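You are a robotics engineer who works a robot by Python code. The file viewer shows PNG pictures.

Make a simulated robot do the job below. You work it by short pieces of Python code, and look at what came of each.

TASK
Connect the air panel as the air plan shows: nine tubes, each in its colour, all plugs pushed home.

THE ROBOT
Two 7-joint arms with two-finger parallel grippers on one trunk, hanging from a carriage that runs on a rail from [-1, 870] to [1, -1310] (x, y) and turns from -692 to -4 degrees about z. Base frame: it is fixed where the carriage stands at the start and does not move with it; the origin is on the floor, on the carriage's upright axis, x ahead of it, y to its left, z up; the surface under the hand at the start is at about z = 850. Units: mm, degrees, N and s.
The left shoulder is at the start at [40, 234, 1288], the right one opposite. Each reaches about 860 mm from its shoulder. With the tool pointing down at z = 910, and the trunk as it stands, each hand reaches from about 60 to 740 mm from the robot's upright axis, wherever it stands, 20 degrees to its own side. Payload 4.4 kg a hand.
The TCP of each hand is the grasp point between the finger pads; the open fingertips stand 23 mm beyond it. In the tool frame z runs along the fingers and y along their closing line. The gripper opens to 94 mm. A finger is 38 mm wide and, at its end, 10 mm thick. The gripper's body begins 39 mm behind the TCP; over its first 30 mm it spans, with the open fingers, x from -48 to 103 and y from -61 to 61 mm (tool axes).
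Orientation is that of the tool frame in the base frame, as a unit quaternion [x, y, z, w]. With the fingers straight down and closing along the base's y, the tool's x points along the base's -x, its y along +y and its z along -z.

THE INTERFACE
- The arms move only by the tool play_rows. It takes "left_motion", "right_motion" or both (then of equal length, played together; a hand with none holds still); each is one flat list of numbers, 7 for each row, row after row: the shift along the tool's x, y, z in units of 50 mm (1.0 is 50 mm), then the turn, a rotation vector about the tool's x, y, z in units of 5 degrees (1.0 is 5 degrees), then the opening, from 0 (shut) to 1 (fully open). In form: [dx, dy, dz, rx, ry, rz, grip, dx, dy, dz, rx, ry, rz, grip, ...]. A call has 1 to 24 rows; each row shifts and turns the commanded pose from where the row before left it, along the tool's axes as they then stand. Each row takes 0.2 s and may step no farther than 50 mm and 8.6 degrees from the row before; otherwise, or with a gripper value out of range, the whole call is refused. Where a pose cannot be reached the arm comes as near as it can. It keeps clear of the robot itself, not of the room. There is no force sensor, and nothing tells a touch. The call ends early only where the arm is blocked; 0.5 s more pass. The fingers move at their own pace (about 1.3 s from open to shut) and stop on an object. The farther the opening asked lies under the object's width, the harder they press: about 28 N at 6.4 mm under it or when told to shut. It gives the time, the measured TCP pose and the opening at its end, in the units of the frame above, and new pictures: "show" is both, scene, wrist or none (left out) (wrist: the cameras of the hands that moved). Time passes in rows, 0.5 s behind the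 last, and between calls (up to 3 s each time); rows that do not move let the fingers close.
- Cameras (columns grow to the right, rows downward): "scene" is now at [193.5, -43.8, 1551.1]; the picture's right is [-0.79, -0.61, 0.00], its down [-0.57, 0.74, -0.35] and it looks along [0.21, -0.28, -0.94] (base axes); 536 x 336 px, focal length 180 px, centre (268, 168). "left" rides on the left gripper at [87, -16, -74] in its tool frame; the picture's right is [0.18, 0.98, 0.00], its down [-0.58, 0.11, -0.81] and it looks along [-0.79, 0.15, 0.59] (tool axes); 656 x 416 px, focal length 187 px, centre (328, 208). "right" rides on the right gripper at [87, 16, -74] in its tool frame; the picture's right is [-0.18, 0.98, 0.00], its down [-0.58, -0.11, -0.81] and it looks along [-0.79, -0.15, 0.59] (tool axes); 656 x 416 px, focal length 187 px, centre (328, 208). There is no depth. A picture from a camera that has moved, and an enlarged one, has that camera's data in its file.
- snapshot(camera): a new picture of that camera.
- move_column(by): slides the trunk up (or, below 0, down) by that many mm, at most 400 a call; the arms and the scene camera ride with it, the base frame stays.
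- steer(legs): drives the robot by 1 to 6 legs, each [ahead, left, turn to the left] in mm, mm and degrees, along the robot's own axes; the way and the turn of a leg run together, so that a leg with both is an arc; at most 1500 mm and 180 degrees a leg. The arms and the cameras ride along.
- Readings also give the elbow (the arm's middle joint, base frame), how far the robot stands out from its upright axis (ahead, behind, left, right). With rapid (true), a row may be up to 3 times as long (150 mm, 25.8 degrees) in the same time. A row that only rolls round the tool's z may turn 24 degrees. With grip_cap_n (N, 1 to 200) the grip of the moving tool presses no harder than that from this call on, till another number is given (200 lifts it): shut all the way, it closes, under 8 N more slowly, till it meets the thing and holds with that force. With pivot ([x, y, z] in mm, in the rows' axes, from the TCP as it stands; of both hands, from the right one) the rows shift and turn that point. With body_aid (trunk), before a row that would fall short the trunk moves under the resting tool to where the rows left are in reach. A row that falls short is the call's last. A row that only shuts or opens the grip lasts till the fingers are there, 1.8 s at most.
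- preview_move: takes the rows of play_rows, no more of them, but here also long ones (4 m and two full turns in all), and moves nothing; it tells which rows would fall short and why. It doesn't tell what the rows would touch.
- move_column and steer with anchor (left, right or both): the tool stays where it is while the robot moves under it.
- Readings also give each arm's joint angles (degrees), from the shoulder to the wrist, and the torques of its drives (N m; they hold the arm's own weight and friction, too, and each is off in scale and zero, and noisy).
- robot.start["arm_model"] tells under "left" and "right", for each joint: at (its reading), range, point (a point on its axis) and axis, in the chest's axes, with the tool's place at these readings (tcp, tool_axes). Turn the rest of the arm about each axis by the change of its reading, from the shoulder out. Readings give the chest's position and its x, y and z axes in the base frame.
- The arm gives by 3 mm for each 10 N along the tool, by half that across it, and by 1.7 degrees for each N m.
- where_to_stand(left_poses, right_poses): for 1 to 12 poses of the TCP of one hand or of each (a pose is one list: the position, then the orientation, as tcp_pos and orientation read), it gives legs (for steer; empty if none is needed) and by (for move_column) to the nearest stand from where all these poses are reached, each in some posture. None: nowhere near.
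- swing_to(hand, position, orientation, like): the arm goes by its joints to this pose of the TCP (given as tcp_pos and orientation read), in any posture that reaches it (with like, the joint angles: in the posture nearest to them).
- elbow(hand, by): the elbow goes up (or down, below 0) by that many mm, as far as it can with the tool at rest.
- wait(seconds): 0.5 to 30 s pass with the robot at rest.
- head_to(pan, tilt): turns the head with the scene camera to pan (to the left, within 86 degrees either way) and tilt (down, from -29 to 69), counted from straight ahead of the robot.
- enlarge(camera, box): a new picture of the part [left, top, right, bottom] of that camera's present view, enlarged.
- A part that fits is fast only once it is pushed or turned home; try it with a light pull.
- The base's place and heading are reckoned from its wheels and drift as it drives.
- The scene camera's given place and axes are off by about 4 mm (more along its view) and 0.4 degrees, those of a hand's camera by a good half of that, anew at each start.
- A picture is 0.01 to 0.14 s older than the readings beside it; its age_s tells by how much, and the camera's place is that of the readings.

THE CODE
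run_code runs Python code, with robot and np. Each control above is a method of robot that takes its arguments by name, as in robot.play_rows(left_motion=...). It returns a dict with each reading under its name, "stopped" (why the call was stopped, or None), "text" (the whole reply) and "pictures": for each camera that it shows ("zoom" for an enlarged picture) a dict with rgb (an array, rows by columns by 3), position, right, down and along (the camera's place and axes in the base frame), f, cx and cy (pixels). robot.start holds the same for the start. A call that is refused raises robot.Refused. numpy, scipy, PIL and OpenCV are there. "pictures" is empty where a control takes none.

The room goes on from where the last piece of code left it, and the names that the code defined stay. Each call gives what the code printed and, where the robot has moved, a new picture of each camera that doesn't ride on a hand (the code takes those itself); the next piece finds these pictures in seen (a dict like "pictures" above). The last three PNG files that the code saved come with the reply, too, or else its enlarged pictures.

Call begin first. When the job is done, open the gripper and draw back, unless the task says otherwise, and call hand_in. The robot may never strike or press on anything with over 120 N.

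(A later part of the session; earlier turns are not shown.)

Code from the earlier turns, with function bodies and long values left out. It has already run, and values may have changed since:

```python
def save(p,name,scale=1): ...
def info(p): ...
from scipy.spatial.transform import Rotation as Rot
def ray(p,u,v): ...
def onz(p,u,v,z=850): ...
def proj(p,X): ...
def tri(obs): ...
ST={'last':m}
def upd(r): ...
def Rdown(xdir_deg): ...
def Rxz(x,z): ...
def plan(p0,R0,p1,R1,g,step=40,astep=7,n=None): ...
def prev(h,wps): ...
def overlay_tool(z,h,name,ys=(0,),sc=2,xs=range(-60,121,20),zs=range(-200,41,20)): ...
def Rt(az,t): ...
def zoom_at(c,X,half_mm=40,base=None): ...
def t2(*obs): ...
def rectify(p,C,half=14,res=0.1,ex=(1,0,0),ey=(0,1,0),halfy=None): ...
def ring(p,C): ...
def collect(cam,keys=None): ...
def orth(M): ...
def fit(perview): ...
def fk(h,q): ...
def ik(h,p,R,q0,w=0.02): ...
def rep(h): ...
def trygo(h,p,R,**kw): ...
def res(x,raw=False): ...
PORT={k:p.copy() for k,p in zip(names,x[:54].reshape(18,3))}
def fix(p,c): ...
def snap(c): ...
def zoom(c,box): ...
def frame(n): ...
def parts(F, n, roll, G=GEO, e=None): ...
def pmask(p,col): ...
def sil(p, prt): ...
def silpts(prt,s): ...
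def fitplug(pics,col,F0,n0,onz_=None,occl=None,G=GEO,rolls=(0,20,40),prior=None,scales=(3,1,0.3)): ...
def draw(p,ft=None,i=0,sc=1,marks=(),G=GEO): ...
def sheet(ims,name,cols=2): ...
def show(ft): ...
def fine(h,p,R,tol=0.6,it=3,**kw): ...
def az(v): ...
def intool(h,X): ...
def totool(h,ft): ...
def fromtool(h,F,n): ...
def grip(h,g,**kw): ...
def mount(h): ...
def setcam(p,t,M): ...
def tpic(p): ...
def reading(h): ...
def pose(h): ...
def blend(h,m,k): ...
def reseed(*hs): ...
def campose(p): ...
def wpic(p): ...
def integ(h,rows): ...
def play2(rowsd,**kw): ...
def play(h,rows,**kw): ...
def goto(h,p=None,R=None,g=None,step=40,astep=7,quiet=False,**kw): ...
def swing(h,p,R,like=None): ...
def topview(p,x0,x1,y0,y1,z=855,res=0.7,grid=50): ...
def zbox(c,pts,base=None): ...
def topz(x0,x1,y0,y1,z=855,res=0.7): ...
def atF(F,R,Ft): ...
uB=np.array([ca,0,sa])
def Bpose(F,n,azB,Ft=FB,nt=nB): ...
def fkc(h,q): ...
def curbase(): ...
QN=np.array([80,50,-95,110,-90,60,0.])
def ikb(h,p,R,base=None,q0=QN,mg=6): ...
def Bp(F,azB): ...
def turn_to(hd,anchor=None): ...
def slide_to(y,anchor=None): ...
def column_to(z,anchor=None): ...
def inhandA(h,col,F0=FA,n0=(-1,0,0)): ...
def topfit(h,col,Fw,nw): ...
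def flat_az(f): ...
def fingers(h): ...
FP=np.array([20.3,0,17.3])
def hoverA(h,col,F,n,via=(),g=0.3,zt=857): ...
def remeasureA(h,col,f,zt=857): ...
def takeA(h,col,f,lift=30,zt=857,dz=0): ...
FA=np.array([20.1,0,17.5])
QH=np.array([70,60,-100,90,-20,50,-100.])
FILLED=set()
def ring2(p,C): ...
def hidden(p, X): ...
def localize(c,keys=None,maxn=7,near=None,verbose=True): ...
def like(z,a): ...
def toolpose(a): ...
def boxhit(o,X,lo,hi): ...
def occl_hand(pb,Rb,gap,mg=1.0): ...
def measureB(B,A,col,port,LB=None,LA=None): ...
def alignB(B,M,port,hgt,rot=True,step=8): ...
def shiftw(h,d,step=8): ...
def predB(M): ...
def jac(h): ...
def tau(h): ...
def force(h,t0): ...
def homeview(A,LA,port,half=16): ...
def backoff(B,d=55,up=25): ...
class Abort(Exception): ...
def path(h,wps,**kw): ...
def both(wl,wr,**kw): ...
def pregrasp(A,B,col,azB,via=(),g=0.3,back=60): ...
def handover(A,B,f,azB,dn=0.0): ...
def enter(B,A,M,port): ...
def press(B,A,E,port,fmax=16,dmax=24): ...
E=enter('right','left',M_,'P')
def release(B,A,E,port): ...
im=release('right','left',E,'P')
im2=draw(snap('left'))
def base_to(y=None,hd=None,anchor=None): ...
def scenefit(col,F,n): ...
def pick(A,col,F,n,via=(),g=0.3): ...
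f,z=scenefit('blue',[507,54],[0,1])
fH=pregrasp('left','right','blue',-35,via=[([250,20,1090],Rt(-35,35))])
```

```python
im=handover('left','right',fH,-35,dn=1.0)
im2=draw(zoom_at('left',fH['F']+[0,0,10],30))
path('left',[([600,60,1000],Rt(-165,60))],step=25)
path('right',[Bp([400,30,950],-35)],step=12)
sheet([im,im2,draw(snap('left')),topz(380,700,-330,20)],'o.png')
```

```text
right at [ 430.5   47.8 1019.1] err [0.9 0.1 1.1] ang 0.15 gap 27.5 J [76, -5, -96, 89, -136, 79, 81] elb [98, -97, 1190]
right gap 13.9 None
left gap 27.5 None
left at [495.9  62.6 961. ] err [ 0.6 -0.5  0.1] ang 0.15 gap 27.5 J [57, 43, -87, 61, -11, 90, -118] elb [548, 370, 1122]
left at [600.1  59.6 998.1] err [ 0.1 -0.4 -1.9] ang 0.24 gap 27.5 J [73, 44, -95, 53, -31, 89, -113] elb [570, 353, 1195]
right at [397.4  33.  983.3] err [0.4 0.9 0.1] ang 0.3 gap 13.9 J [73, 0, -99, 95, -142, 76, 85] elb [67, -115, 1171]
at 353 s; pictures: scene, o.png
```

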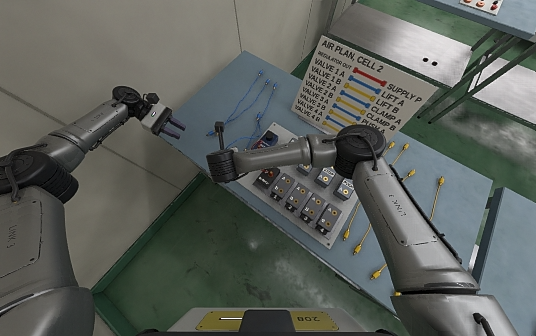

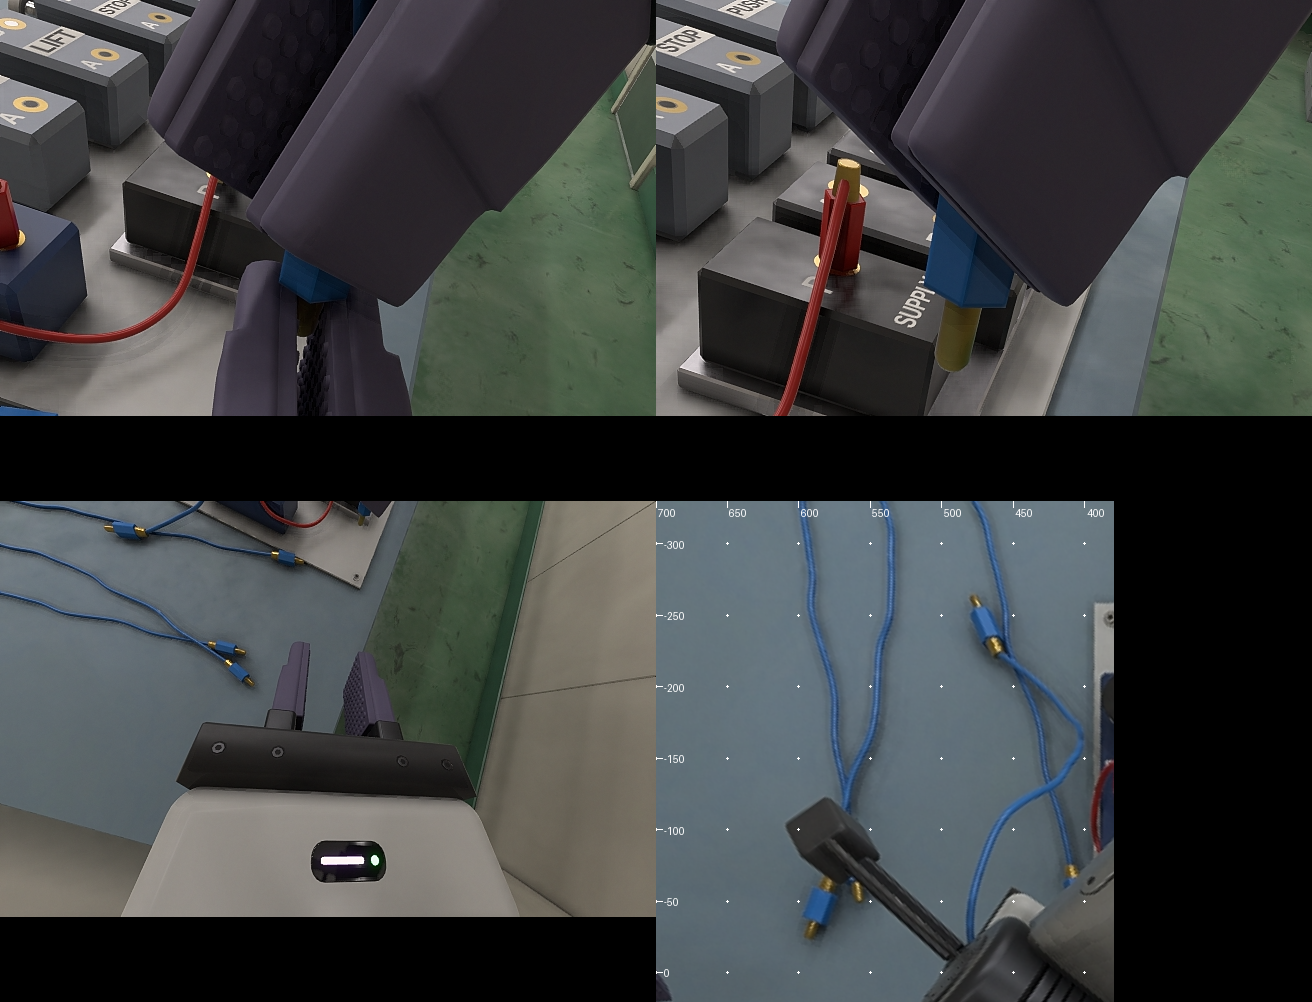

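```python
f,z=scenefit('blue',[473,-253],[0.4,-0.92])
def wristinfo(h,p,R,base):
    y0,hd,cz=base; C=Rot.from_euler('z',hd,degrees=True); sh=np.array([0,y0,cz])+C.apply([40,234 if h=='left' else -234,0])
    return np.linalg.norm(np.array(p)-R.apply([0,0,162])-sh)
def scan(req,ys,hds,czs=None,top=6):
    out=[]
    for cz in czs or [curbase()[2]]:
      for y0 in ys:
        for hd in hds:
            b=(y0,hd,cz); D=[wristinfo(h,p,R,b) for h,p,R,_ in req]
            if max(D)>690 or min(D)<290: continue
            qs=[ikb(h,p,R,b,q0=q0,mg=2) for h,p,R,q0 in req]
            if max(q[1] for q in qs)>0.5: continue
            mg=min(min(q[0][1]+23,(q[0][3]-15)/2,(144-q[0][3])*1.5,172-abs(q[0][6]),(164-abs(q[0][4]))*2,115-abs(q[0][5])) for q in qs)
            out.append((mg,b,[q[0] for q in qs]))
    out.sort(key=lambda o:-o[0])
    for o in out[:top]: print(round(o[0]),np.round(o[1]),*o[2])
    return out
QP=np.array([80,50,-105,80,-80,60,-120.])
Ra=Rdown(az(-f['n'])); pa=f['F']-Ra.apply(FP)
o=scan([('left',pa,Ra,QP),('right',*Bp([400,30,950],-35),QN)],[140,180,220,260],[-45,-52,-60,-68],[1280,1200])
o=scan([('left',pa,Ra,QP),('right',*Bp([390,-10,960],-20),QN)],[140,180,220,260],[-45,-52,-60,-68],[1280,1200])
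```

```text
scene {'F': array([ 471.73, -249.95,  857.  ]), 'n': array([ 0.411, -0.912, -0.003]), 'roll': 13.0, 'rms': 0.376, 'N': [106]}
14 [ 180  -45 1200] [  81.    1. -105.   44.  -86.   73. -157.] [  79.   -8.  -96.  105. -135.   97.  103.]
12 [ 220  -52 1200] [  81.    5. -105.   40.  -84.   73. -158.] [  80.   -9.  -96.  102. -136.   92.   95.]
11 [ 260  -60 1200] [  81.   10. -105.   38.  -82.   72. -158.] [  80.  -12.  -96.   97. -135.   85.   87.]
10 [ 140  -45 1280] [  74.    6. -106.   49.  -91.   66. -155.] [  67.  -13. -100.   98. -147.   97.  101.]
10 [ 180  -52 1280] [  74.    9. -106.   46.  -89.   66. -155.] [  67.  -13. -100.   96. -148.   92.   95.]
9 [ 140  -45 1200] [  82.   10. -105.   60.  -89.   72. -150.] [  79.  -14.  -96.  103. -135.   99.  105.]
19 [ 140  -45 1200] [  82.   10. -105.   60.  -89.   72. -150.] [  81.   -4.  -95.  111. -135.   90.   91.]
18 [ 180  -52 1200] [  82.   14. -105.   57.  -88.   71. -150.] [  81.   -5.  -95.  108. -135.   84.   83.]
17 [ 140  -45 1280] [  74.    6. -106.   49.  -91.   66. -155.] [  69.   -3.  -99.  107. -147.   87.   87.]
16 [ 220  -60 1200] [  82.   20. -105.   56.  -87.   71. -149.] [  81.   -7.  -95.  102. -133.   77.   74.]
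16 [ 180  -52 1280] [  74.    9. -106.   46.  -89.   66. -155.] [  69.   -4.  -98.  103. -146.   81.   80.]
14 [ 220  -60 1280] [  74.   15. -106.   44.  -87.   65. -154.] [  70.   -7.  -98.   98. -143.   75.   72.]
at 353 s; pictures: 987_zoom.png
```

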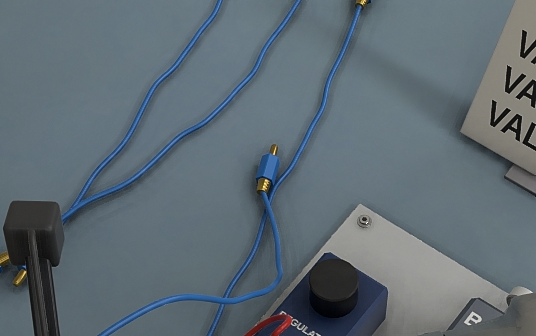

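```python
path('left',[([620,60,1040],Rt(180,30))])
base_to(185,-52,'right')
f,a=hoverA('left','blue',f['F'],f['n'],via=[([560,-200,1020],Rt(140,5))],g=0.17)
sheet([draw(snap('left')),draw(a,f)],'o.png')
```

```text
left at [ 620.6   61.3 1040.1] err [0.6 1.3 0.1] ang 0.19 gap 27.5 J [87, 46, -103, 65, -56, 85, -111] elb [579, 353, 1258]
slide [ 185.5  -54.  1279.9] None [621.5, -82.7, 1042.1] [397.0, 33.4, 982.2]
turn [ 185.3  -52.1 1279.9] None [629.2, -62.0, 1041.2] [396.1, 33.3, 983.0]
left at [ 478.8 -266.9  895.5] err [-1.3  1.6 -0.8] ang 0.18 gap 15.7 J [77, 9, -108, 48, -85, 66, -153] elb [458, 30, 1186]
hover {'F': array([ 473.15, -250.36,  856.95]), 'n': array([ 0.409, -0.913, -0.001]), 'roll': 25.8, 'rms': 0.258, 'N': [125]} shift [ 1.4 -0.4 -0. ]
at 362 s; pictures: scene, o.png
```

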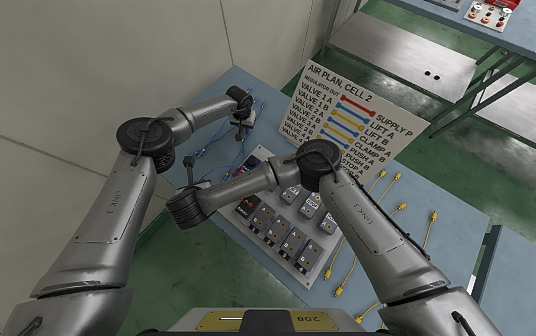

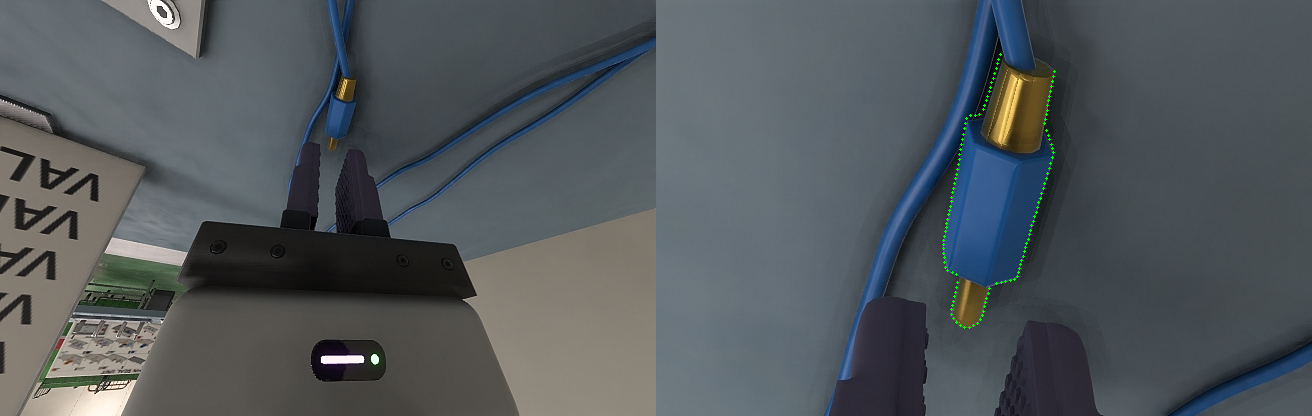

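```python
grip('left',0.125)
fA,a=takeA('left','blue',f)
sheet([draw(snap('left')),draw(a,fA)],'o.png')
```

```text
left gap 11.7 None
left at [ 481.7 -268.6  883.5] err [0.3 0.3 0.2] ang 0.27 gap 11.7 J [76, 7, -110, 44, -84, 64, -156] elb [447, 29, 1182]
remeasure {'F': array([ 473.54, -250.71,  856.94]), 'n': array([ 0.409, -0.913, -0.002]), 'roll': 26.3, 'rms': 0.255, 'N': [122]} shift [ 0.4 -0.4 -0. ]
left at [ 481.5 -269.2  876. ] err [-0.3  0.   1.7] ang 0.51 gap 11.8 J [78, 4, -122, 41, -71, 59, -159] elb [438, 12, 1192]
left gap 4.3 None
left at [ 480.3 -262.1  903.5] err [ 1.7 -0.2 -0.8] ang 0.54 gap 4.3 J [83, 8, -123, 50, -72, 60, -154] elb [461, 23, 1221]
inhand A {'F': array([21.77,  0.14, 19.62]), 'n': array([-0.982,  0.001,  0.189]), 'roll': 32.0, 'rms': 0.209, 'N': [92]}
at 367 s; pictures: scene, o.png
```

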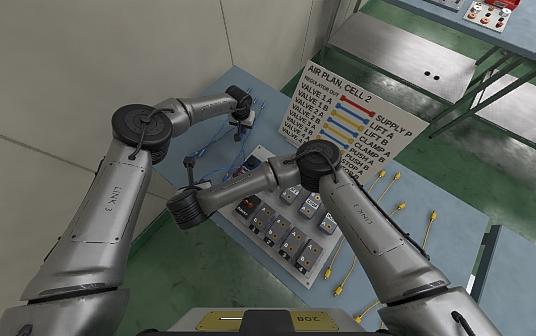

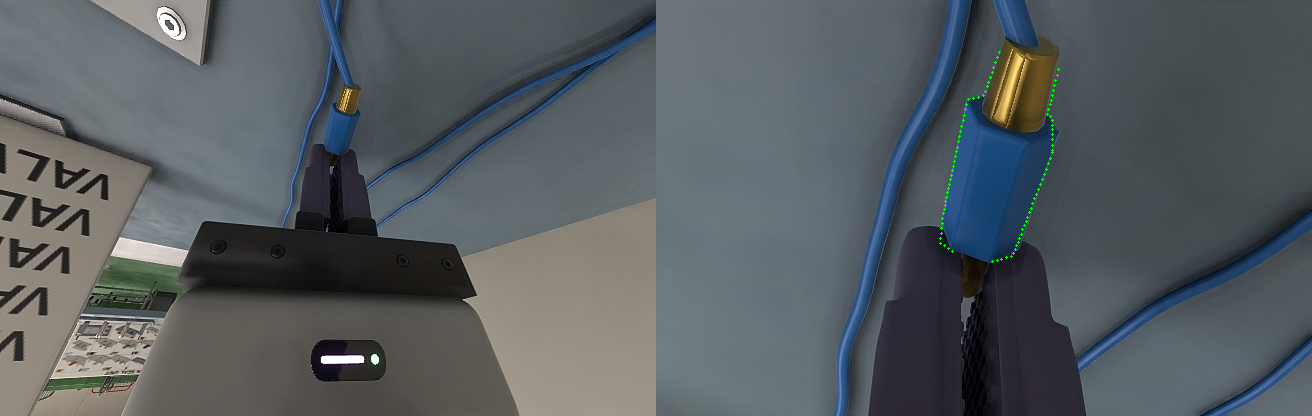

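```python
R=pose('left')[1]; Ft=np.array([497,-235,857.]); n=R.apply([-1,0,0])
path('left',[(Ft-R.apply(FP)+[0,0,25],R),(Ft-R.apply(FP)+[0,0,2.5],R)],step=10)
grip('left',0.25); path('left',[(Ft-R.apply(FP)+[0,0,22],R)],step=10)
f,a=remeasureA('left','blue',dict(F=Ft,n=n))
fA,a=takeA('left','blue',f,dz=-0.4)
sheet([draw(snap('left')),draw(a,fA)],'o.png')
```

```text
left at [ 504.9 -254.   877.3] err [-0.3 -0.4  0.5] ang 0.23 gap 4.3 J [79, 8, -122, 44, -72, 59, -160] elb [456, 26, 1198]
left gap 23.5 None
left at [ 504.7 -253.9  895.5] err [-0.5 -0.3 -0.8] ang 0.34 gap 23.5 J [81, 9, -122, 48, -72, 60, -157] elb [462, 30, 1210]
remeasure {'F': array([ 505.23, -231.67,  856.93]), 'n': array([ 0.403, -0.915, -0.002]), 'roll': -60.6, 'rms': 0.206, 'N': [128]} shift [ 8.2  3.3 -0.1]
left at [ 513.2 -250.6  881.5] err [-0.2 -0.4 -1.4] ang 0.33 gap 23.5 J [80, 9, -121, 45, -72, 59, -160] elb [462, 33, 1204]
remeasure {'F': array([ 526.53, -221.66,  856.94]), 'n': array([ 0.39 , -0.921, -0.001]), 'roll': 55.7, 'rms': 0.312, 'N': [125]} shift [21.3 10.   0. ]
poor fit
at 375 s; pictures: scene, o.png
```

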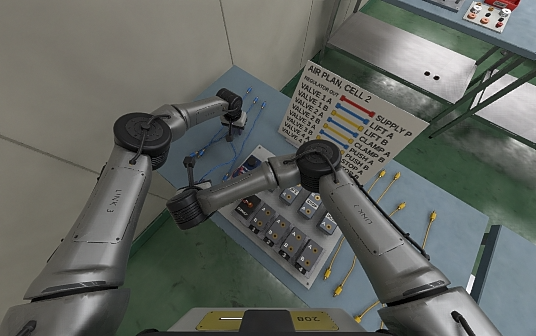

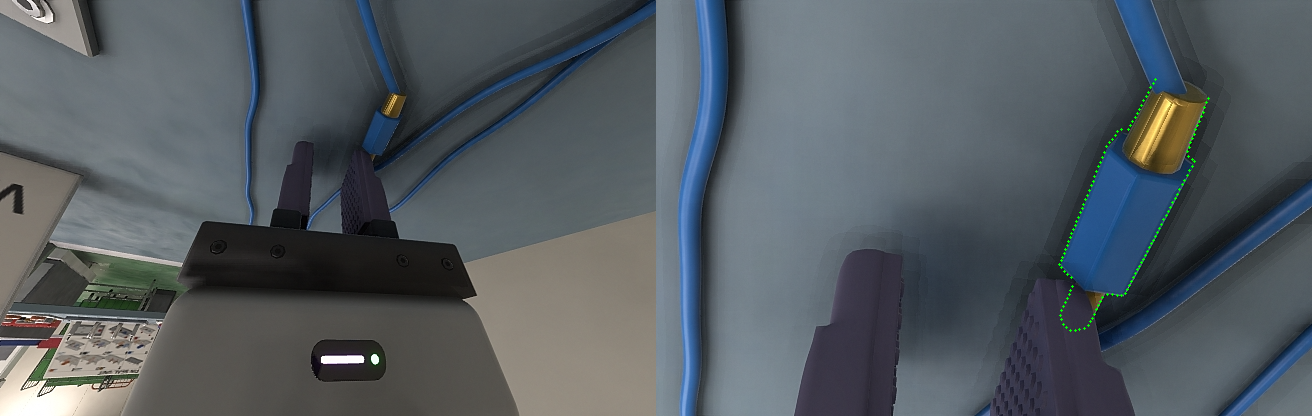

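```python
p,R=pose('left'); path('left',[(p+[0,0,70],R)])
im1=topz(380,700,-330,20)
path('right',[Bp([375,65,965],-35)],step=8)
upd(robot.wait(seconds=2))
sheet([im1,topz(380,700,-330,20),draw(snap('left'))],'o.png',3)
```

```text
left at [ 514.2 -249.6  952.6] err [1.3 0.8 0.1] ang 0.26 gap 23.5 J [87, 14, -121, 56, -73, 62, -155] elb [485, 47, 1251]
right at [372.5  66.7 997.7] err [ 0.5 -0.4 -0.5] ang 0.35 gap 13.6 J [68, -15, -101, 101, -145, 95, 100] elb [141, -170, 1147]
at 379 s; pictures: scene, o.png
```

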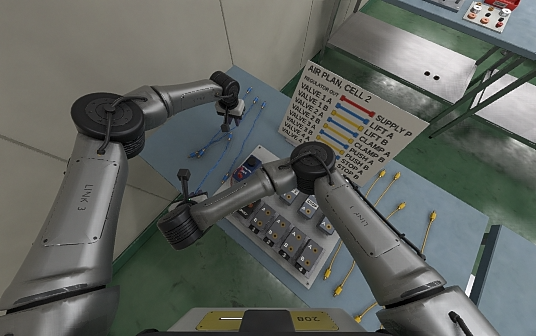

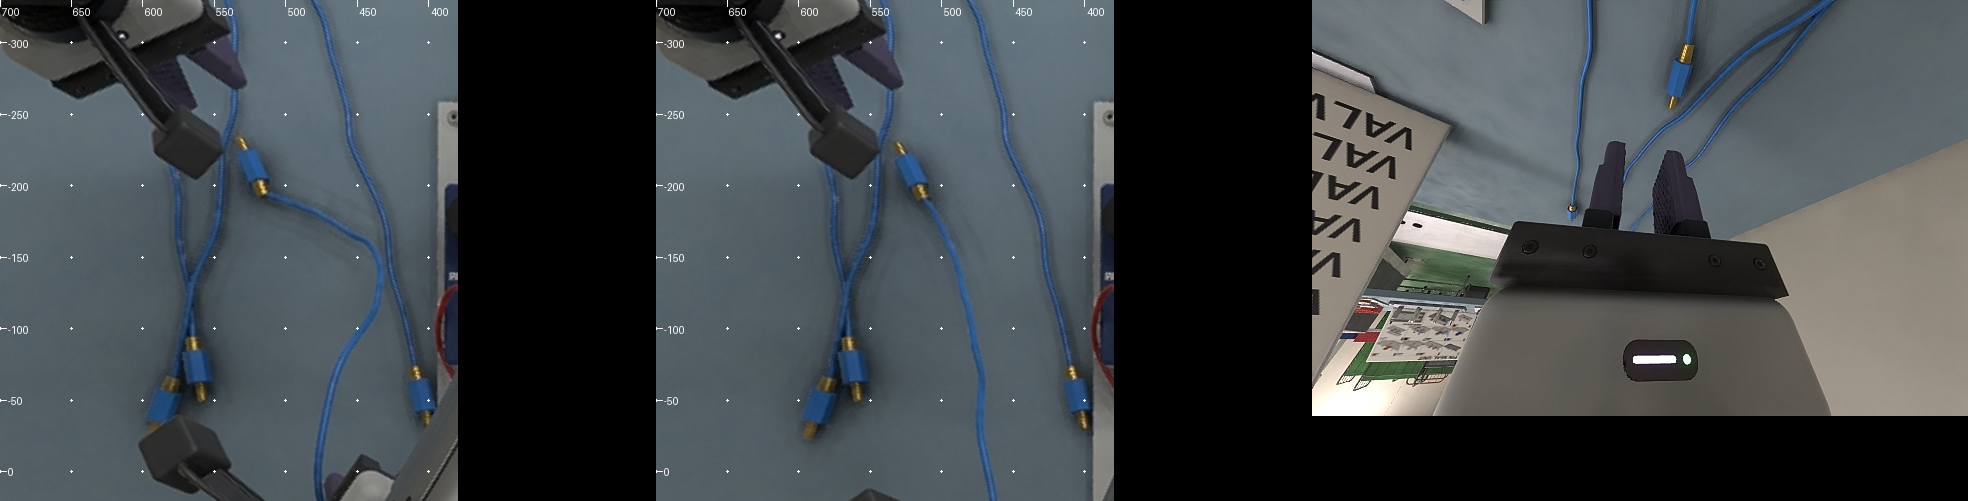

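```python
path('right',[Bp([335,60,1020],-35)],step=8)
upd(robot.wait(seconds=2))
sheet([topz(380,700,-330,20),draw(snap('left'))],'o.png',3)
```

```text
right at [ 331.5   63.1 1053. ] err [-0.5  1.  -0.2] ang 0.28 gap 13.6 J [78, -13, -99, 113, -135, 100, 108] elb [147, -191, 1206]
at 383 s; pictures: scene, o.png
```

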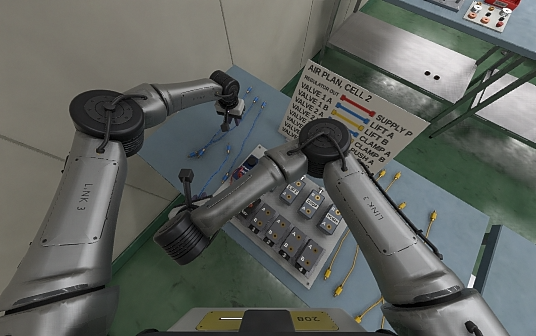

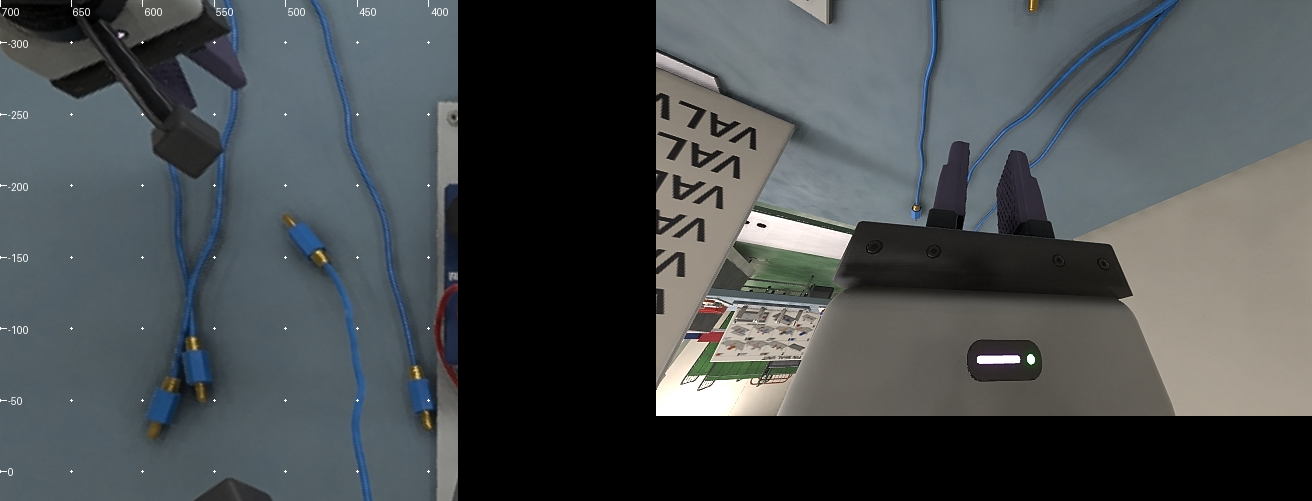

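```python
FP=np.array([20.2,0,16.9])
f,z=scenefit('blue',[493,-169],[0.6,-0.8])
fA=pick('left','blue',f['F'],f['n'],g=0.25)
```

```text
scene {'F': array([ 491.17, -168.75,  857.  ]), 'n': array([ 0.643, -0.766, -0.003]), 'roll': 25.7, 'rms': 0.259, 'N': [117]}
left at [ 505.2 -184.2  895.3] err [ 1.   0.  -0.6] ang 0.18 gap 23.5 J [85, 21, -124, 70, -80, 55, -130] elb [519, 87, 1236]
hover {'F': array([ 492.56, -169.36,  856.91]), 'n': array([ 0.644, -0.765, -0.003]), 'roll': -7.9, 'rms': 0.219, 'N': [126]} shift [ 1.4 -0.6 -0.1]
left at [ 504.8 -184.2  883.7] err [-0.8  0.6  0.8] ang 0.25 gap 23.5 J [84, 20, -124, 68, -81, 54, -131] elb [514, 82, 1230]
remeasure {'F': array([ 493.01, -168.68,  856.91]), 'n': array([ 0.643, -0.766, -0.003]), 'roll': -7.6, 'rms': 0.233, 'N': [123]} shift [ 0.4  0.7 -0. ]
left at [ 506.1 -183.7  873.4] err [ 0.1  0.4 -0.5] ang 0.17 gap 23.5 J [83, 20, -124, 67, -81, 53, -132] elb [512, 83, 1225]
left gap 4.8 None
left at [ 500.  -177.3  904.4] err [-0.8  0.7  0.5] ang 0.23 gap 4.8 J [87, 22, -124, 73, -82, 55, -128] elb [521, 93, 1249]
inhand A {'F': array([19.04,  0.05, 17.1 ]), 'n': array([-0.996, -0.003,  0.084]), 'roll': 31.7, 'rms': 0.201, 'N': [82]}
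at 388 s; pictures: scene, o.png
```

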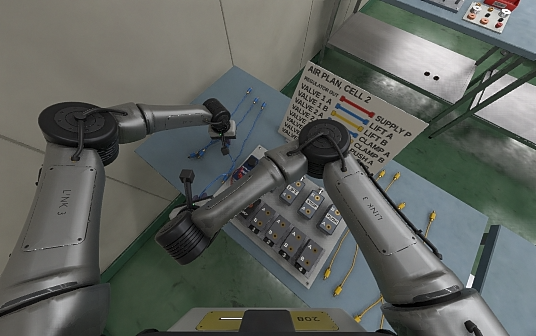

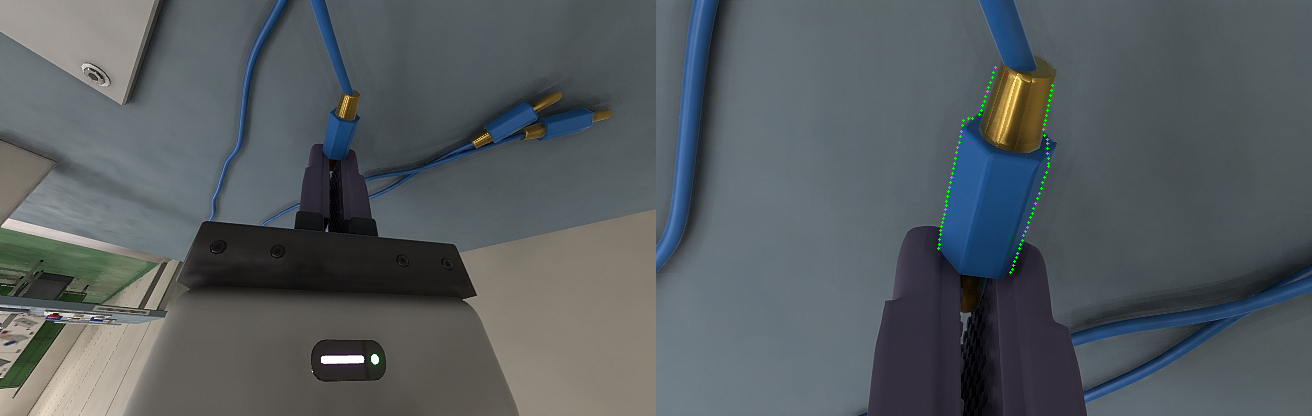

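```python
FA=np.array([20.0,0,17.2])
def watch(port,adir,dist=240,z=1000,off=26,pitch=90):
    F=PORT[port]+dist*np.array([np.cos(np.radians(adir)),np.sin(np.radians(adir)),0]); F[2]=z
    return atF(F,Rt(adir+180+off,pitch),FA)
W=watch('CA',32)
o=scan([('left',*W,QH),('right',*Bp(PORT['CA'],-35),QN)],[280,320,360],[-52,-60,-68])
both([atF([500,-130,980],Rt(150,20),FA),atF([520,-70,1030],Rt(-165,60),FA)],[Bp([320,10,1020],-35),Bp([290,-60,1020],-35)])
```

```text
26 [ 360.  -52. 1285.] [  63.   44. -100.   85.   30.   36. -146.] [  67.   37.  -97.  106. -148.   59.   69.]
24 [ 320.  -52. 1285.] [  62.   50. -100.   91.   31.   37. -148.] [  65.   35.  -98.  110. -151.   64.   74.]
20 [ 280.  -52. 1285.] [  60.   55. -100.   96.   31.   37. -150.] [  64.   33.  -98.  114. -154.   69.   78.]
18 [ 360.  -60. 1285.] [  61.   55. -100.   92.   39.   36. -154.] [  68.   27.  -97.   99. -145.   57.   63.]
15 [ 320.  -60. 1285.] [  59.   60. -101.   97.   39.   37. -157.] [  66.   26.  -97.  104. -149.   62.   68.]
13 [ 280.  -60. 1285.] [  58.   65. -101.  102.   39.   39. -159.] [  65.   24.  -98.  108. -152.   67.   73.]
left at [ 544.   -63.4 1021.2] err [-0.   0.2 -0.1] gap 4.8 J [82, 49, -108, 73, -24, 76, -111] elb [579, 253, 1236]
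right at [ 285.8  -59.2 1053.4] err [-1.2 -1.3  0.2] gap 13.6 J [81, 7, -100, 124, -137, 92, 102] elb [56, -291, 1219]
at 391 s; pictures: scene
```

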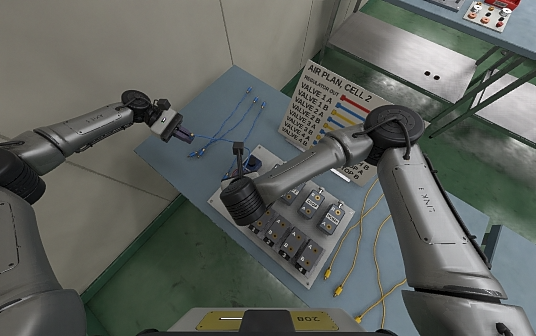

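```python
base_to(315,-58,'both')
both([W],[Bp(PORT['CA']+[0,0,36],-35)])
M_=measureB('right','left','blue','CA')
sheet([draw(snap('left')),draw(snap('right')),draw(M_['za'],M_['f'],marks=[PORT['CA']]),draw(zoom_at('scene',[330,-70,930],150))],'o.png')
```

```text
slide [ 313.9  -52.  1278.9] None [543.2, -61.2, 1020.9] [287.6, -59.1, 1053.3]
turn [ 313.9  -58.1 1278.9] None [543.8, -62.3, 1021.8] [287.3, -59.0, 1053.1]
left at [453.5   1.3 977.9] err [ 0.4 -0.8 -2.1] gap 4.8 J [39, 57, -72, 96, 11, 31, -135] elb [555, 435, 1115]
right at [ 237.7 -136.5  963.4] err [ 0.2  1.1 -2. ] gap 13.6 J [76, 27, -104, 109, -144, 62, 76] elb [-127, -201, 1190]
localize right ['CB', 'LB', 'PB'] corr [ 0.59  0.61  0.16  0.04 -0.07  0.1 ] res 0.09000000000000001
localize left ['CA', 'CB', 'LA', '1A', '1B'] corr [ 2.81  1.43 -0.88 -0.04  0.06  0.03] res 0.06
plug {'F': array([ 240.13, -137.28,  929.94]), 'n': array([ 0.035, -0.025, -0.999]), 'roll': 24.7, 'rms': 0.181, 'N': [54]}
 in tool [-18.1   0.   29.6] alpha 32.5  tip-port [ 0.12  2.1  20.77] F-port [-0.33  2.42 33.76]
at 399 s; pictures: scene, o.png
```

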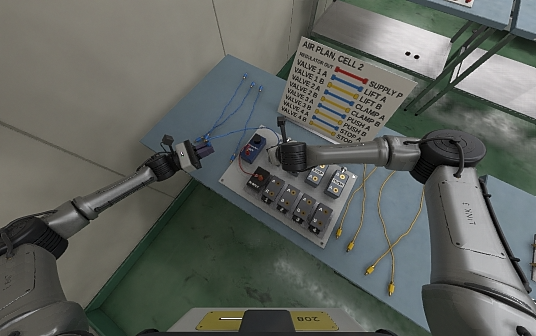

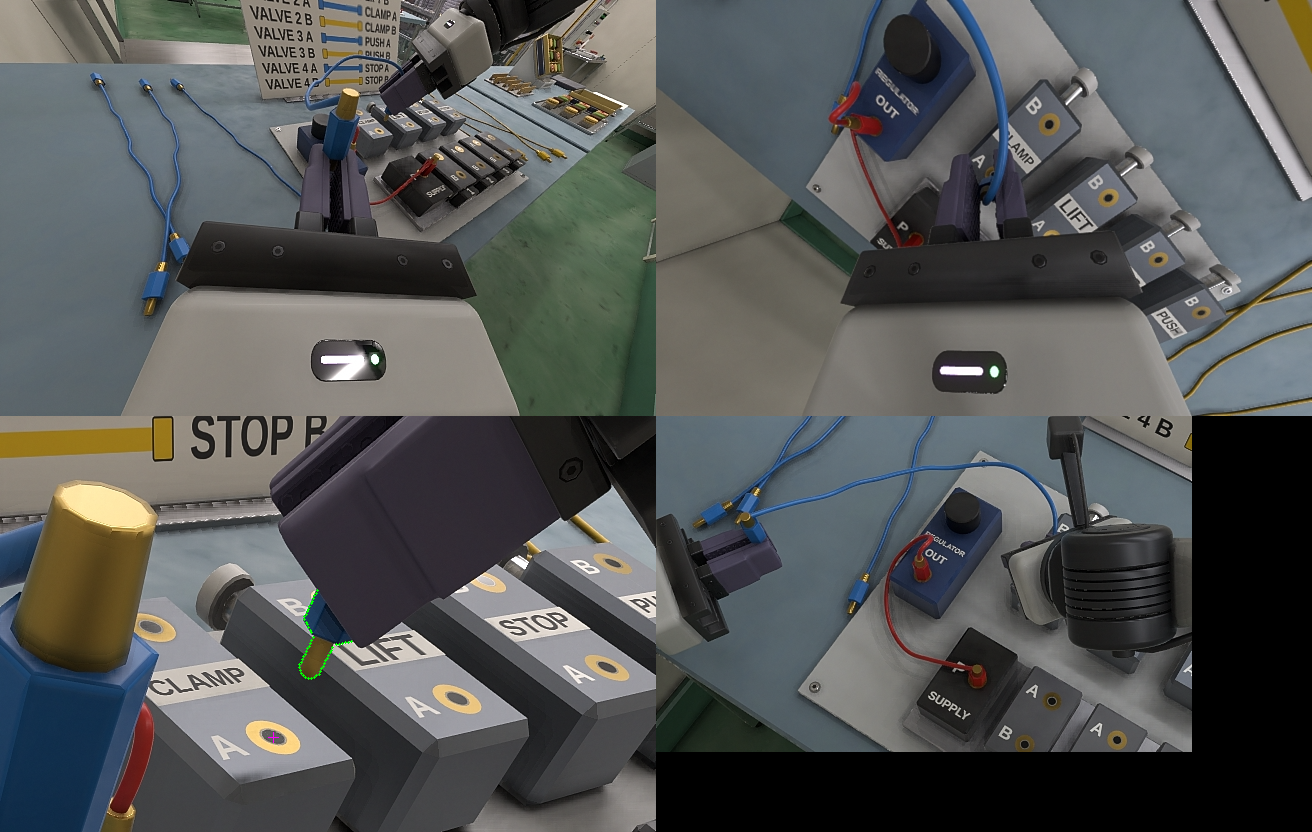

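```python
def press(B,A,E,port,fmax=28,dmax=26):
    t0=E['t0']; tot=0; log=[]; cnt=0
    for d in [5,3,3]+[2]*9:
        shiftw(B,[0,0,-d],step=2); tot+=d; F=force(B,t0); dz=reading(B)[0][2]-E['z0']; log.append((tot,round(dz,1),round(F[2],1)))
        if dz<-13.3: cnt+=1
        if F[2]>fmax or tot>=dmax or (cnt>=2 and F[2]>17): break
    print('press',[(a,float(b),float(c)) for a,b,c in log])
    E['ims'].append(homeview(A,E['M']['LA'],port))
    zb=reading(B)[0][2]; log=[]
    for d in [round(F[2]*0.3),2,2,2,2]:
        shiftw(B,[0,0,d],step=2); F=force(B,t0); log.append((float(round(reading(B)[0][2]-zb,1)),float(round(F[2],1))))
        if F[2]<-6: break
    print('pull',log); held=F[2]<-6 and log[-1][0]<2
    E['ims'].append(homeview(A,E['M']['LA'],port))
    if held:
        shiftw(B,[0,0,F[2]*0.35],step=2); print('relaxed',force(B,t0).round(1))
    reseed(B); sheet(E['ims'][-4:],'o.png'); return held
def insert(B,A,M,port):
    E=enter(B,A,M,port); ST['E']=E
    if E['F'][2]>7: sheet(E['ims'],'o.png'); raise Abort('blocked at entry')
    if not press(B,A,E,port): raise Abort('not held')
    im=release(B,A,E,port); sheet([E['ims'][0],E['ims'][1],E['ims'][3],im],'o.png')
insert('right','left',M_,'CA')
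```

```text
localize right ['CB', 'LB', 'PB'] corr [-0.55  0.24 -0.64  0.18 -0.21 -0.09] res 0.010000000000000002
tip-port [-0.31  0.01  3.36] n [ 0.008  0.001 -1.   ]
after 8 mm: dz -6.7 F [-1.   0.9  4. ]
press [(5, -9.9, 6.9), (8, -11.7, 10.7), (11, -14.6, 9.3), (13, -14.1, 11.8), (15, -14.1, 18.3)]
pull [(0.0, 6.3), (0.0, -1.0), (0.0, -7.3)]
relaxed [-0.7  0.2  1.7]
right gap 25.7 None
right at [ 195.6 -107.9  956.4] err [ 2.6 -0.8 -0.8] ang 0.16 gap 25.7 J [74, 31, -106, 118, -147, 66, 80] elb [-154, -203, 1184]
at 410 s; pictures: scene, o.png
```

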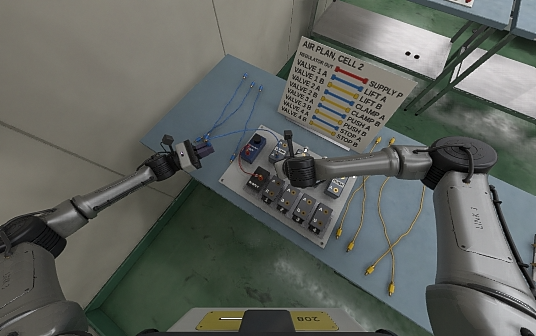

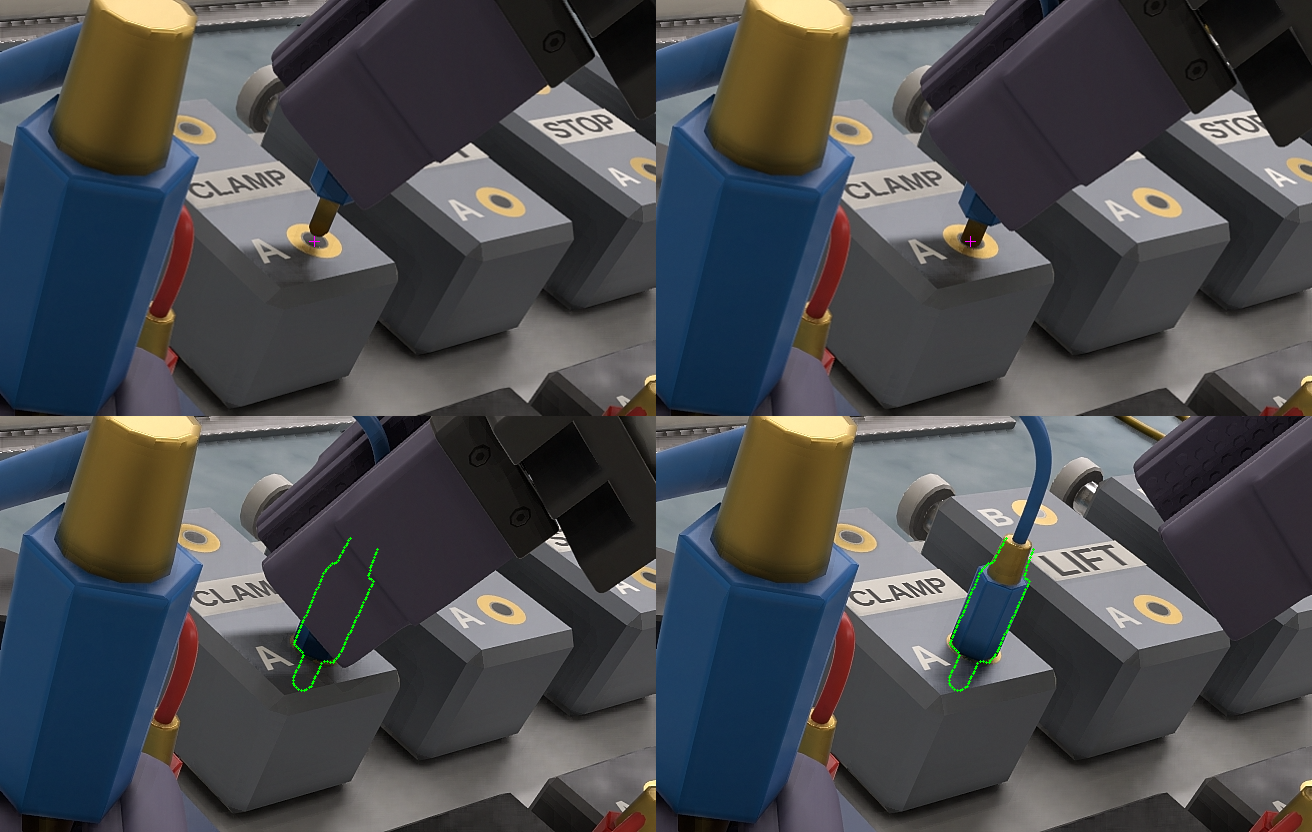

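```python
def around(port,ang,dist,z):
    F=PORT[port]+dist*np.array([np.cos(np.radians(ang)),np.sin(np.radians(ang)),0]); F[2]=z; return F
path('right',[([150,-110,1020],Rt(-35,35)),([20,-120,1100],Rt(-35,25))])
path('left',[atF(around('CA',45,255,1050),Rt(-135,90),FA),atF(around('CA',70,260,1060),Rt(-150,90),FA)],step=25)
F2=around('CA',125,265,1000); pB,RB=Bp(F2,-45)
o=scan([('left',*atF(F2,Rt(-165,90),FA),QH),('right',pB-RB.apply(uB)*60,RB,QN),('right',*Bp(PORT['2A'],-35),QN)],[420,460,500],[-65,-75,-85])
```

```text
right at [  23.2 -121.7 1098.7] err [ 3.2 -1.7 -1.3] ang 0.41 gap 25.7 J [96, 62, -104, 143, -117, 69, 63] elb [-342, -180, 1292]
left at [ 343.9  113.5 1040.2] err [-0.4  0.3  0.2] ang 0.35 gap 4.8 J [49, 69, -85, 118, -4, 42, -123] elb [574, 479, 1174]
15 [ 500.  -85. 1278.] [  58.   48. -100.  108.   31.   26. -157.] [  74.   26.  -96.  132. -143.   77.   71.] [  69.   16.  -97.   87. -129.   47.   35.]
8 [ 500.  -75. 1278.] [  60.   36. -100.  100.   17.   27. -142.] [  73.   35.  -97.  139. -146.   81.   77.] [  69.   28.  -97.   97. -135.   48.   44.]
7 [ 460.  -85. 1278.] [  55.   51. -101.  114.   35.   24. -165.] [  72.   23.  -97.  137. -146.   83.   75.] [  68.   17.  -97.   95. -136.   51.   42.]
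at 414 s; pictures: scene
```

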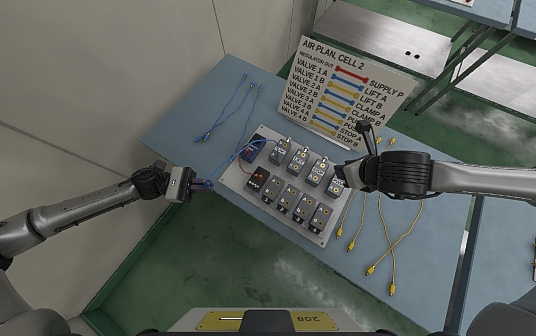

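```python
base_to(490,-83,'both')
path('left',[atF(around('CA',100,262,1050),Rt(-160,90),FA),atF(F2,Rt(-165,90),FA)],step=25)
fH=pregrasp('left','right','blue',-48,via=[([-40,40,1100],Rt(-45,35))])
```

```text
slide [ 488.4  -58.  1288. ] None [342.6, 110.9, 1039.8] [21.1, -123.8, 1097.1]
turn [ 487.9  -83.2 1289.9] None [341.9, 110.1, 1040.7] [18.2, -122.8, 1095.6]
left at [105.1  81.5 979.9] err [ 0.  -0.3 -0.1] ang 0.15 gap 4.8 J [43, 46, -81, 107, 0, 23, -130] elb [509, 311, 1082]
inhand A {'F': array([20.04,  0.05, 16.73]), 'n': array([-1.   , -0.   ,  0.024]), 'roll': 32.3, 'rms': 0.241, 'N': [95]}
right at [  47.9  123.  1039.5] err [ 0.3 -1.5  3.5] ang 0.23 gap 27.5 J [77, 23, -101, 134, -143, 80, 80] elb [-308, 62, 1203]
pregrasp {'F': array([  88.78,   77.65, 1000.06]), 'n': array([-0.023, -0.005, -1.   ]), 'roll': 43.1, 'rms': 0.237, 'N': [63]} shift [-0.6  0.6  0. ]
at 428 s; pictures: scene, o.png
```

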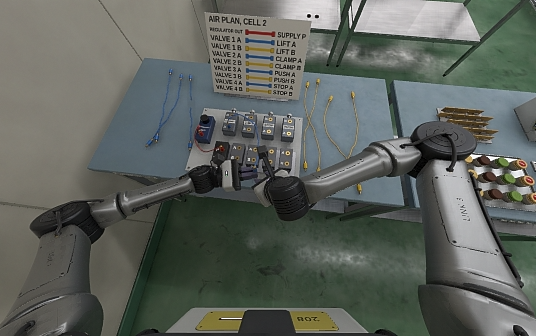

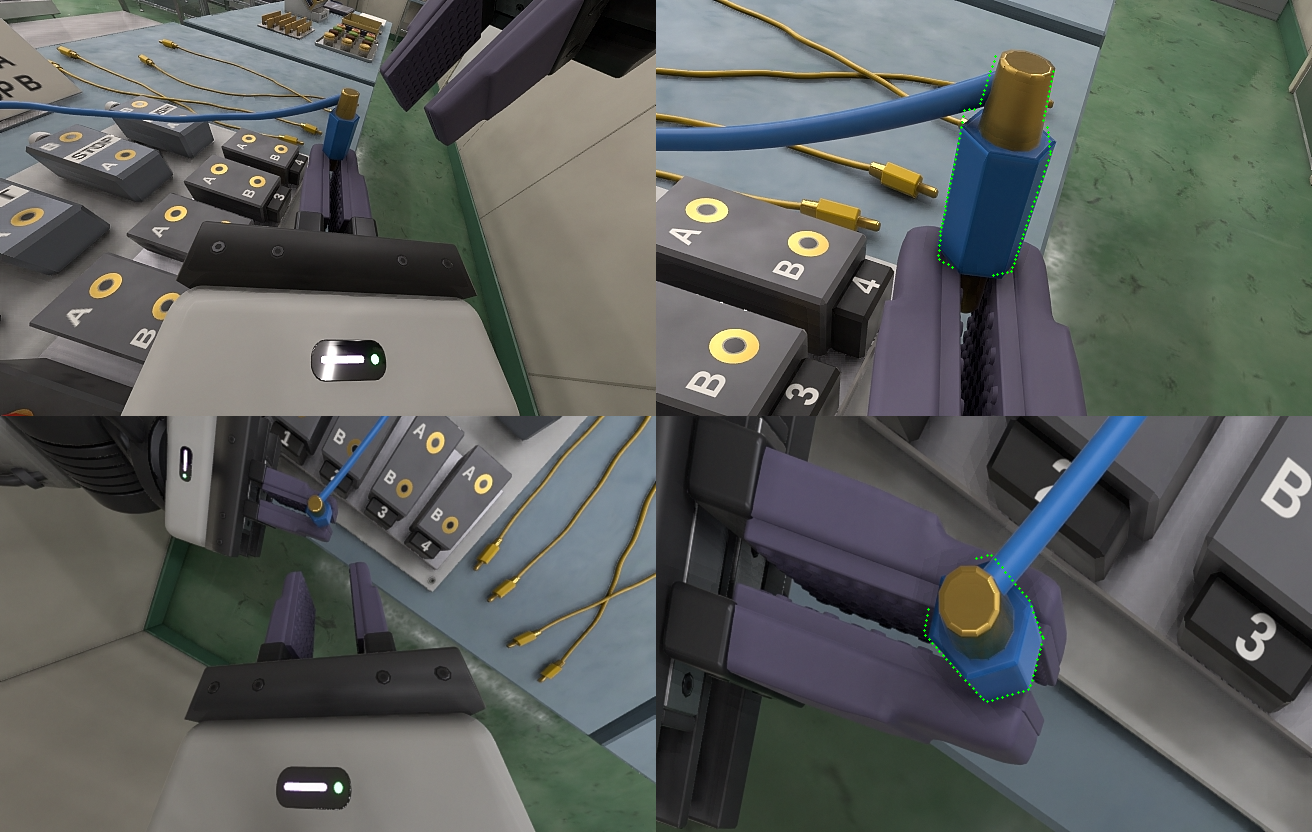

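```python
im=handover('left','right',fH,-48,dn=1.0)
path('left',[atF([270,110,1000],Rt(-155,90),FA)],step=25)
path('right',[Bp([105,0,990],-42),Bp(PORT['2A']+[0,0,36],-35)],step=15)
path('left',[watch('2A',40,150,975,0)],step=25); grip('left',0.8)
M_=measureB('right','left','blue','2A')
sheet([draw(snap('left')),draw(snap('right')),draw(M_['za'],M_['f'],marks=[PORT['2A']]),draw(zoom_at('scene',[180,-90,930],150))],'o.png')
```

```text
right at [  86.5   80.4 1030. ] err [-0.6 -0.1 -2.3] ang 0.23 gap 27.5 J [78, 19, -99, 123, -140, 75, 75] elb [-283, 56, 1203]
right gap 13.5 None
left gap 27.8 None
left at [155.3  95.8 974.2] err [ 1.4  1.6 -1.8] ang 0.08 gap 27.8 J [41, 52, -80, 108, 0, 29, -131] elb [535, 341, 1095]
left at [284.9 118.5 979.5] err [-0.7  1.2 -0.5] ang 0.27 gap 27.8 J [30, 68, -71, 108, 8, 37, -138] elb [584, 424, 1145]
right at [111.1 -44.6 964.4] err [-0.3  0.6 -0.9] ang 0.26 gap 13.4 J [76, 18, -102, 94, -128, 46, 44] elb [-271, 58, 1191]
left at [241.2  60.8 955.4] err [-1.2  0.6  0.4] ang 0.2 gap 27.8 J [22, 56, -60, 106, 21, 20, -153] elb [544, 408, 1075]
left gap 74.9 None
localize right ['1A', '3A', '1B', 'LA', 'SA'] corr [ 0.53  0.72 -0.1   0.03 -0.05  0.2 ] res 0.010000000000000002
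localize left ['2A', '2B', '1A', '3A', '3B'] corr [ 3.41  1.35 -1.43 -0.07  0.04 -0.06] res 0.04000000000000001
plug {'F': array([114.87, -46.18, 931.55]), 'n': array([ 0.013, -0.009, -1.   ]), 'roll': 33.3, 'rms': 0.159, 'N': [48]}
 in tool [-15.7   0.   29.4] alpha 33.9  tip-port [ 0.7   0.96 22.46] F-port [ 0.53  1.08 35.46]
at 441 s; pictures: scene, o.png
```

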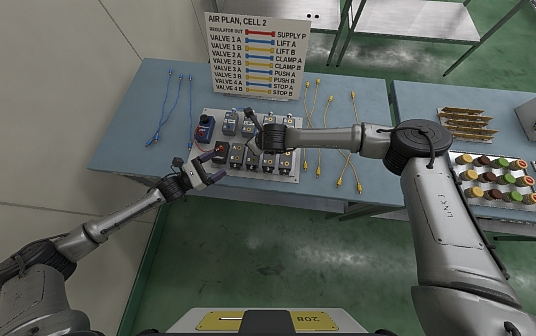

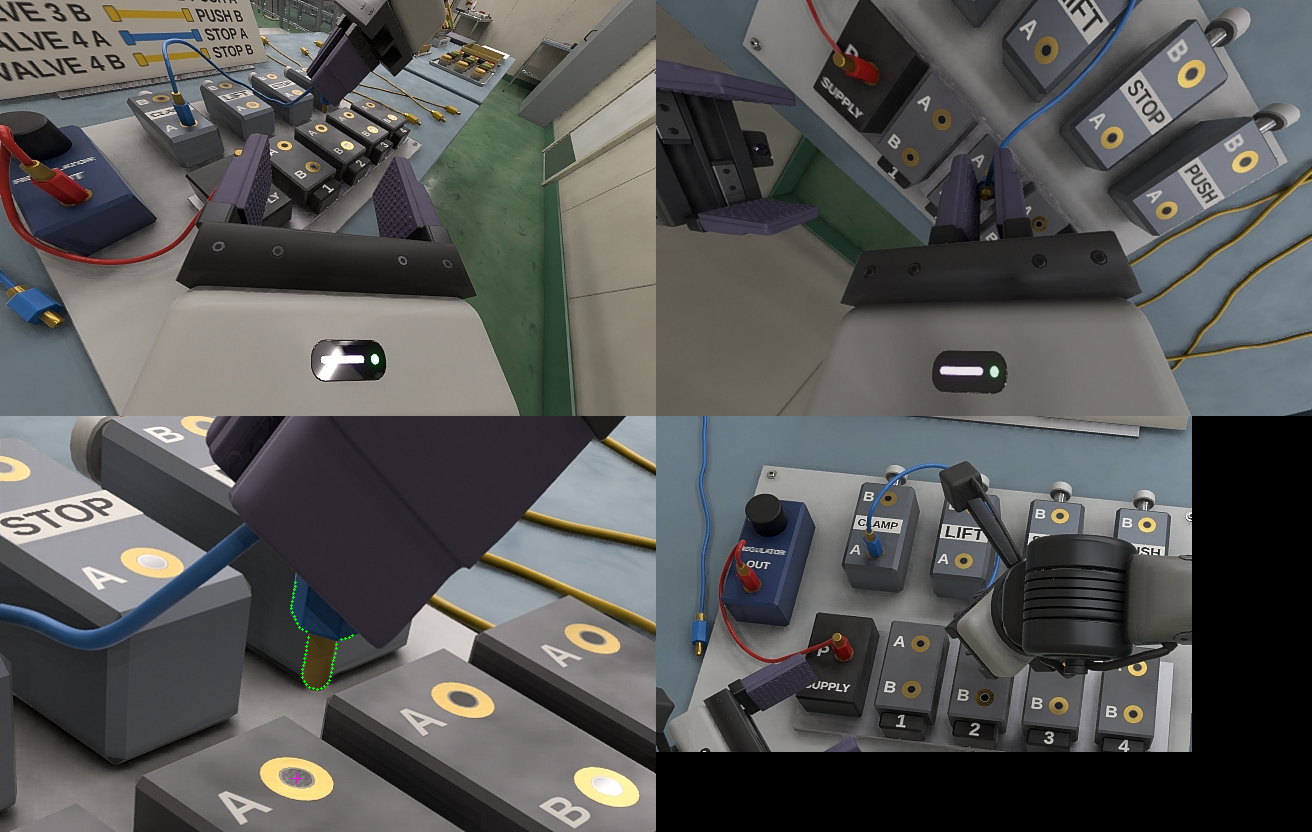

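```python
insert('right','left',M_,'2A')
imA=draw(snap('left'))
path('right',[([20,20,1060],Rt(-35,30)),([-120,-60,1150],Rt(-35,10))])
path('left',[([330,130,1020],Rt(-140,80)),([480,110,1060],Rt(-130,50)),([520,100,1080],Rt(-100,10))])
sheet([imA,draw(zoom_at('scene',[170,-110,920],150))],'o2.png')
```

```text
localize right ['1A', '1B', 'LA', 'SA', 'PA'] corr [ 0.59  0.26 -0.36  0.07 -0.07  0.08] res 0.020000000000000004
tip-port [ 0.76 -0.57  3.54] n [ 0.002 -0.    -1.   ]
after 8 mm: dz -6.2 F [-2.4  2.2  5.4]
press [(5, -8.3, 8.1), (8, -10.6, 12.5), (11, -14.7, 10.5), (13, -15.0, 15.1), (15, -15.1, 18.8)]
pull [(0.0, 3.7), (0.0, -0.4), (0.0, -6.3)]
relaxed [ 0.5  0.4 -2.2]
right gap 25.3 None
right at [ 64.9 -14.  954. ] err [-2.1 -0.2 -0.9] ang 0.16 gap 25.3 J [75, 25, -103, 104, -134, 48, 48] elb [-318, 67, 1190]
right at [-120.3  -60.7 1152. ] err [-0.3 -0.7  2. ] ang 0.58 gap 25.3 J [101, 44, -100, 105, -85, 75, 12] elb [-431, 107, 1335]
left at [ 519.9  100.1 1079. ] err [-0.1  0.1 -1. ] ang 0.39 gap 74.9 J [44, 80, -45, 110, -98, 81, 10] elb [608, 443, 1233]
at 457 s; pictures: scene, o.png, o2.png
```

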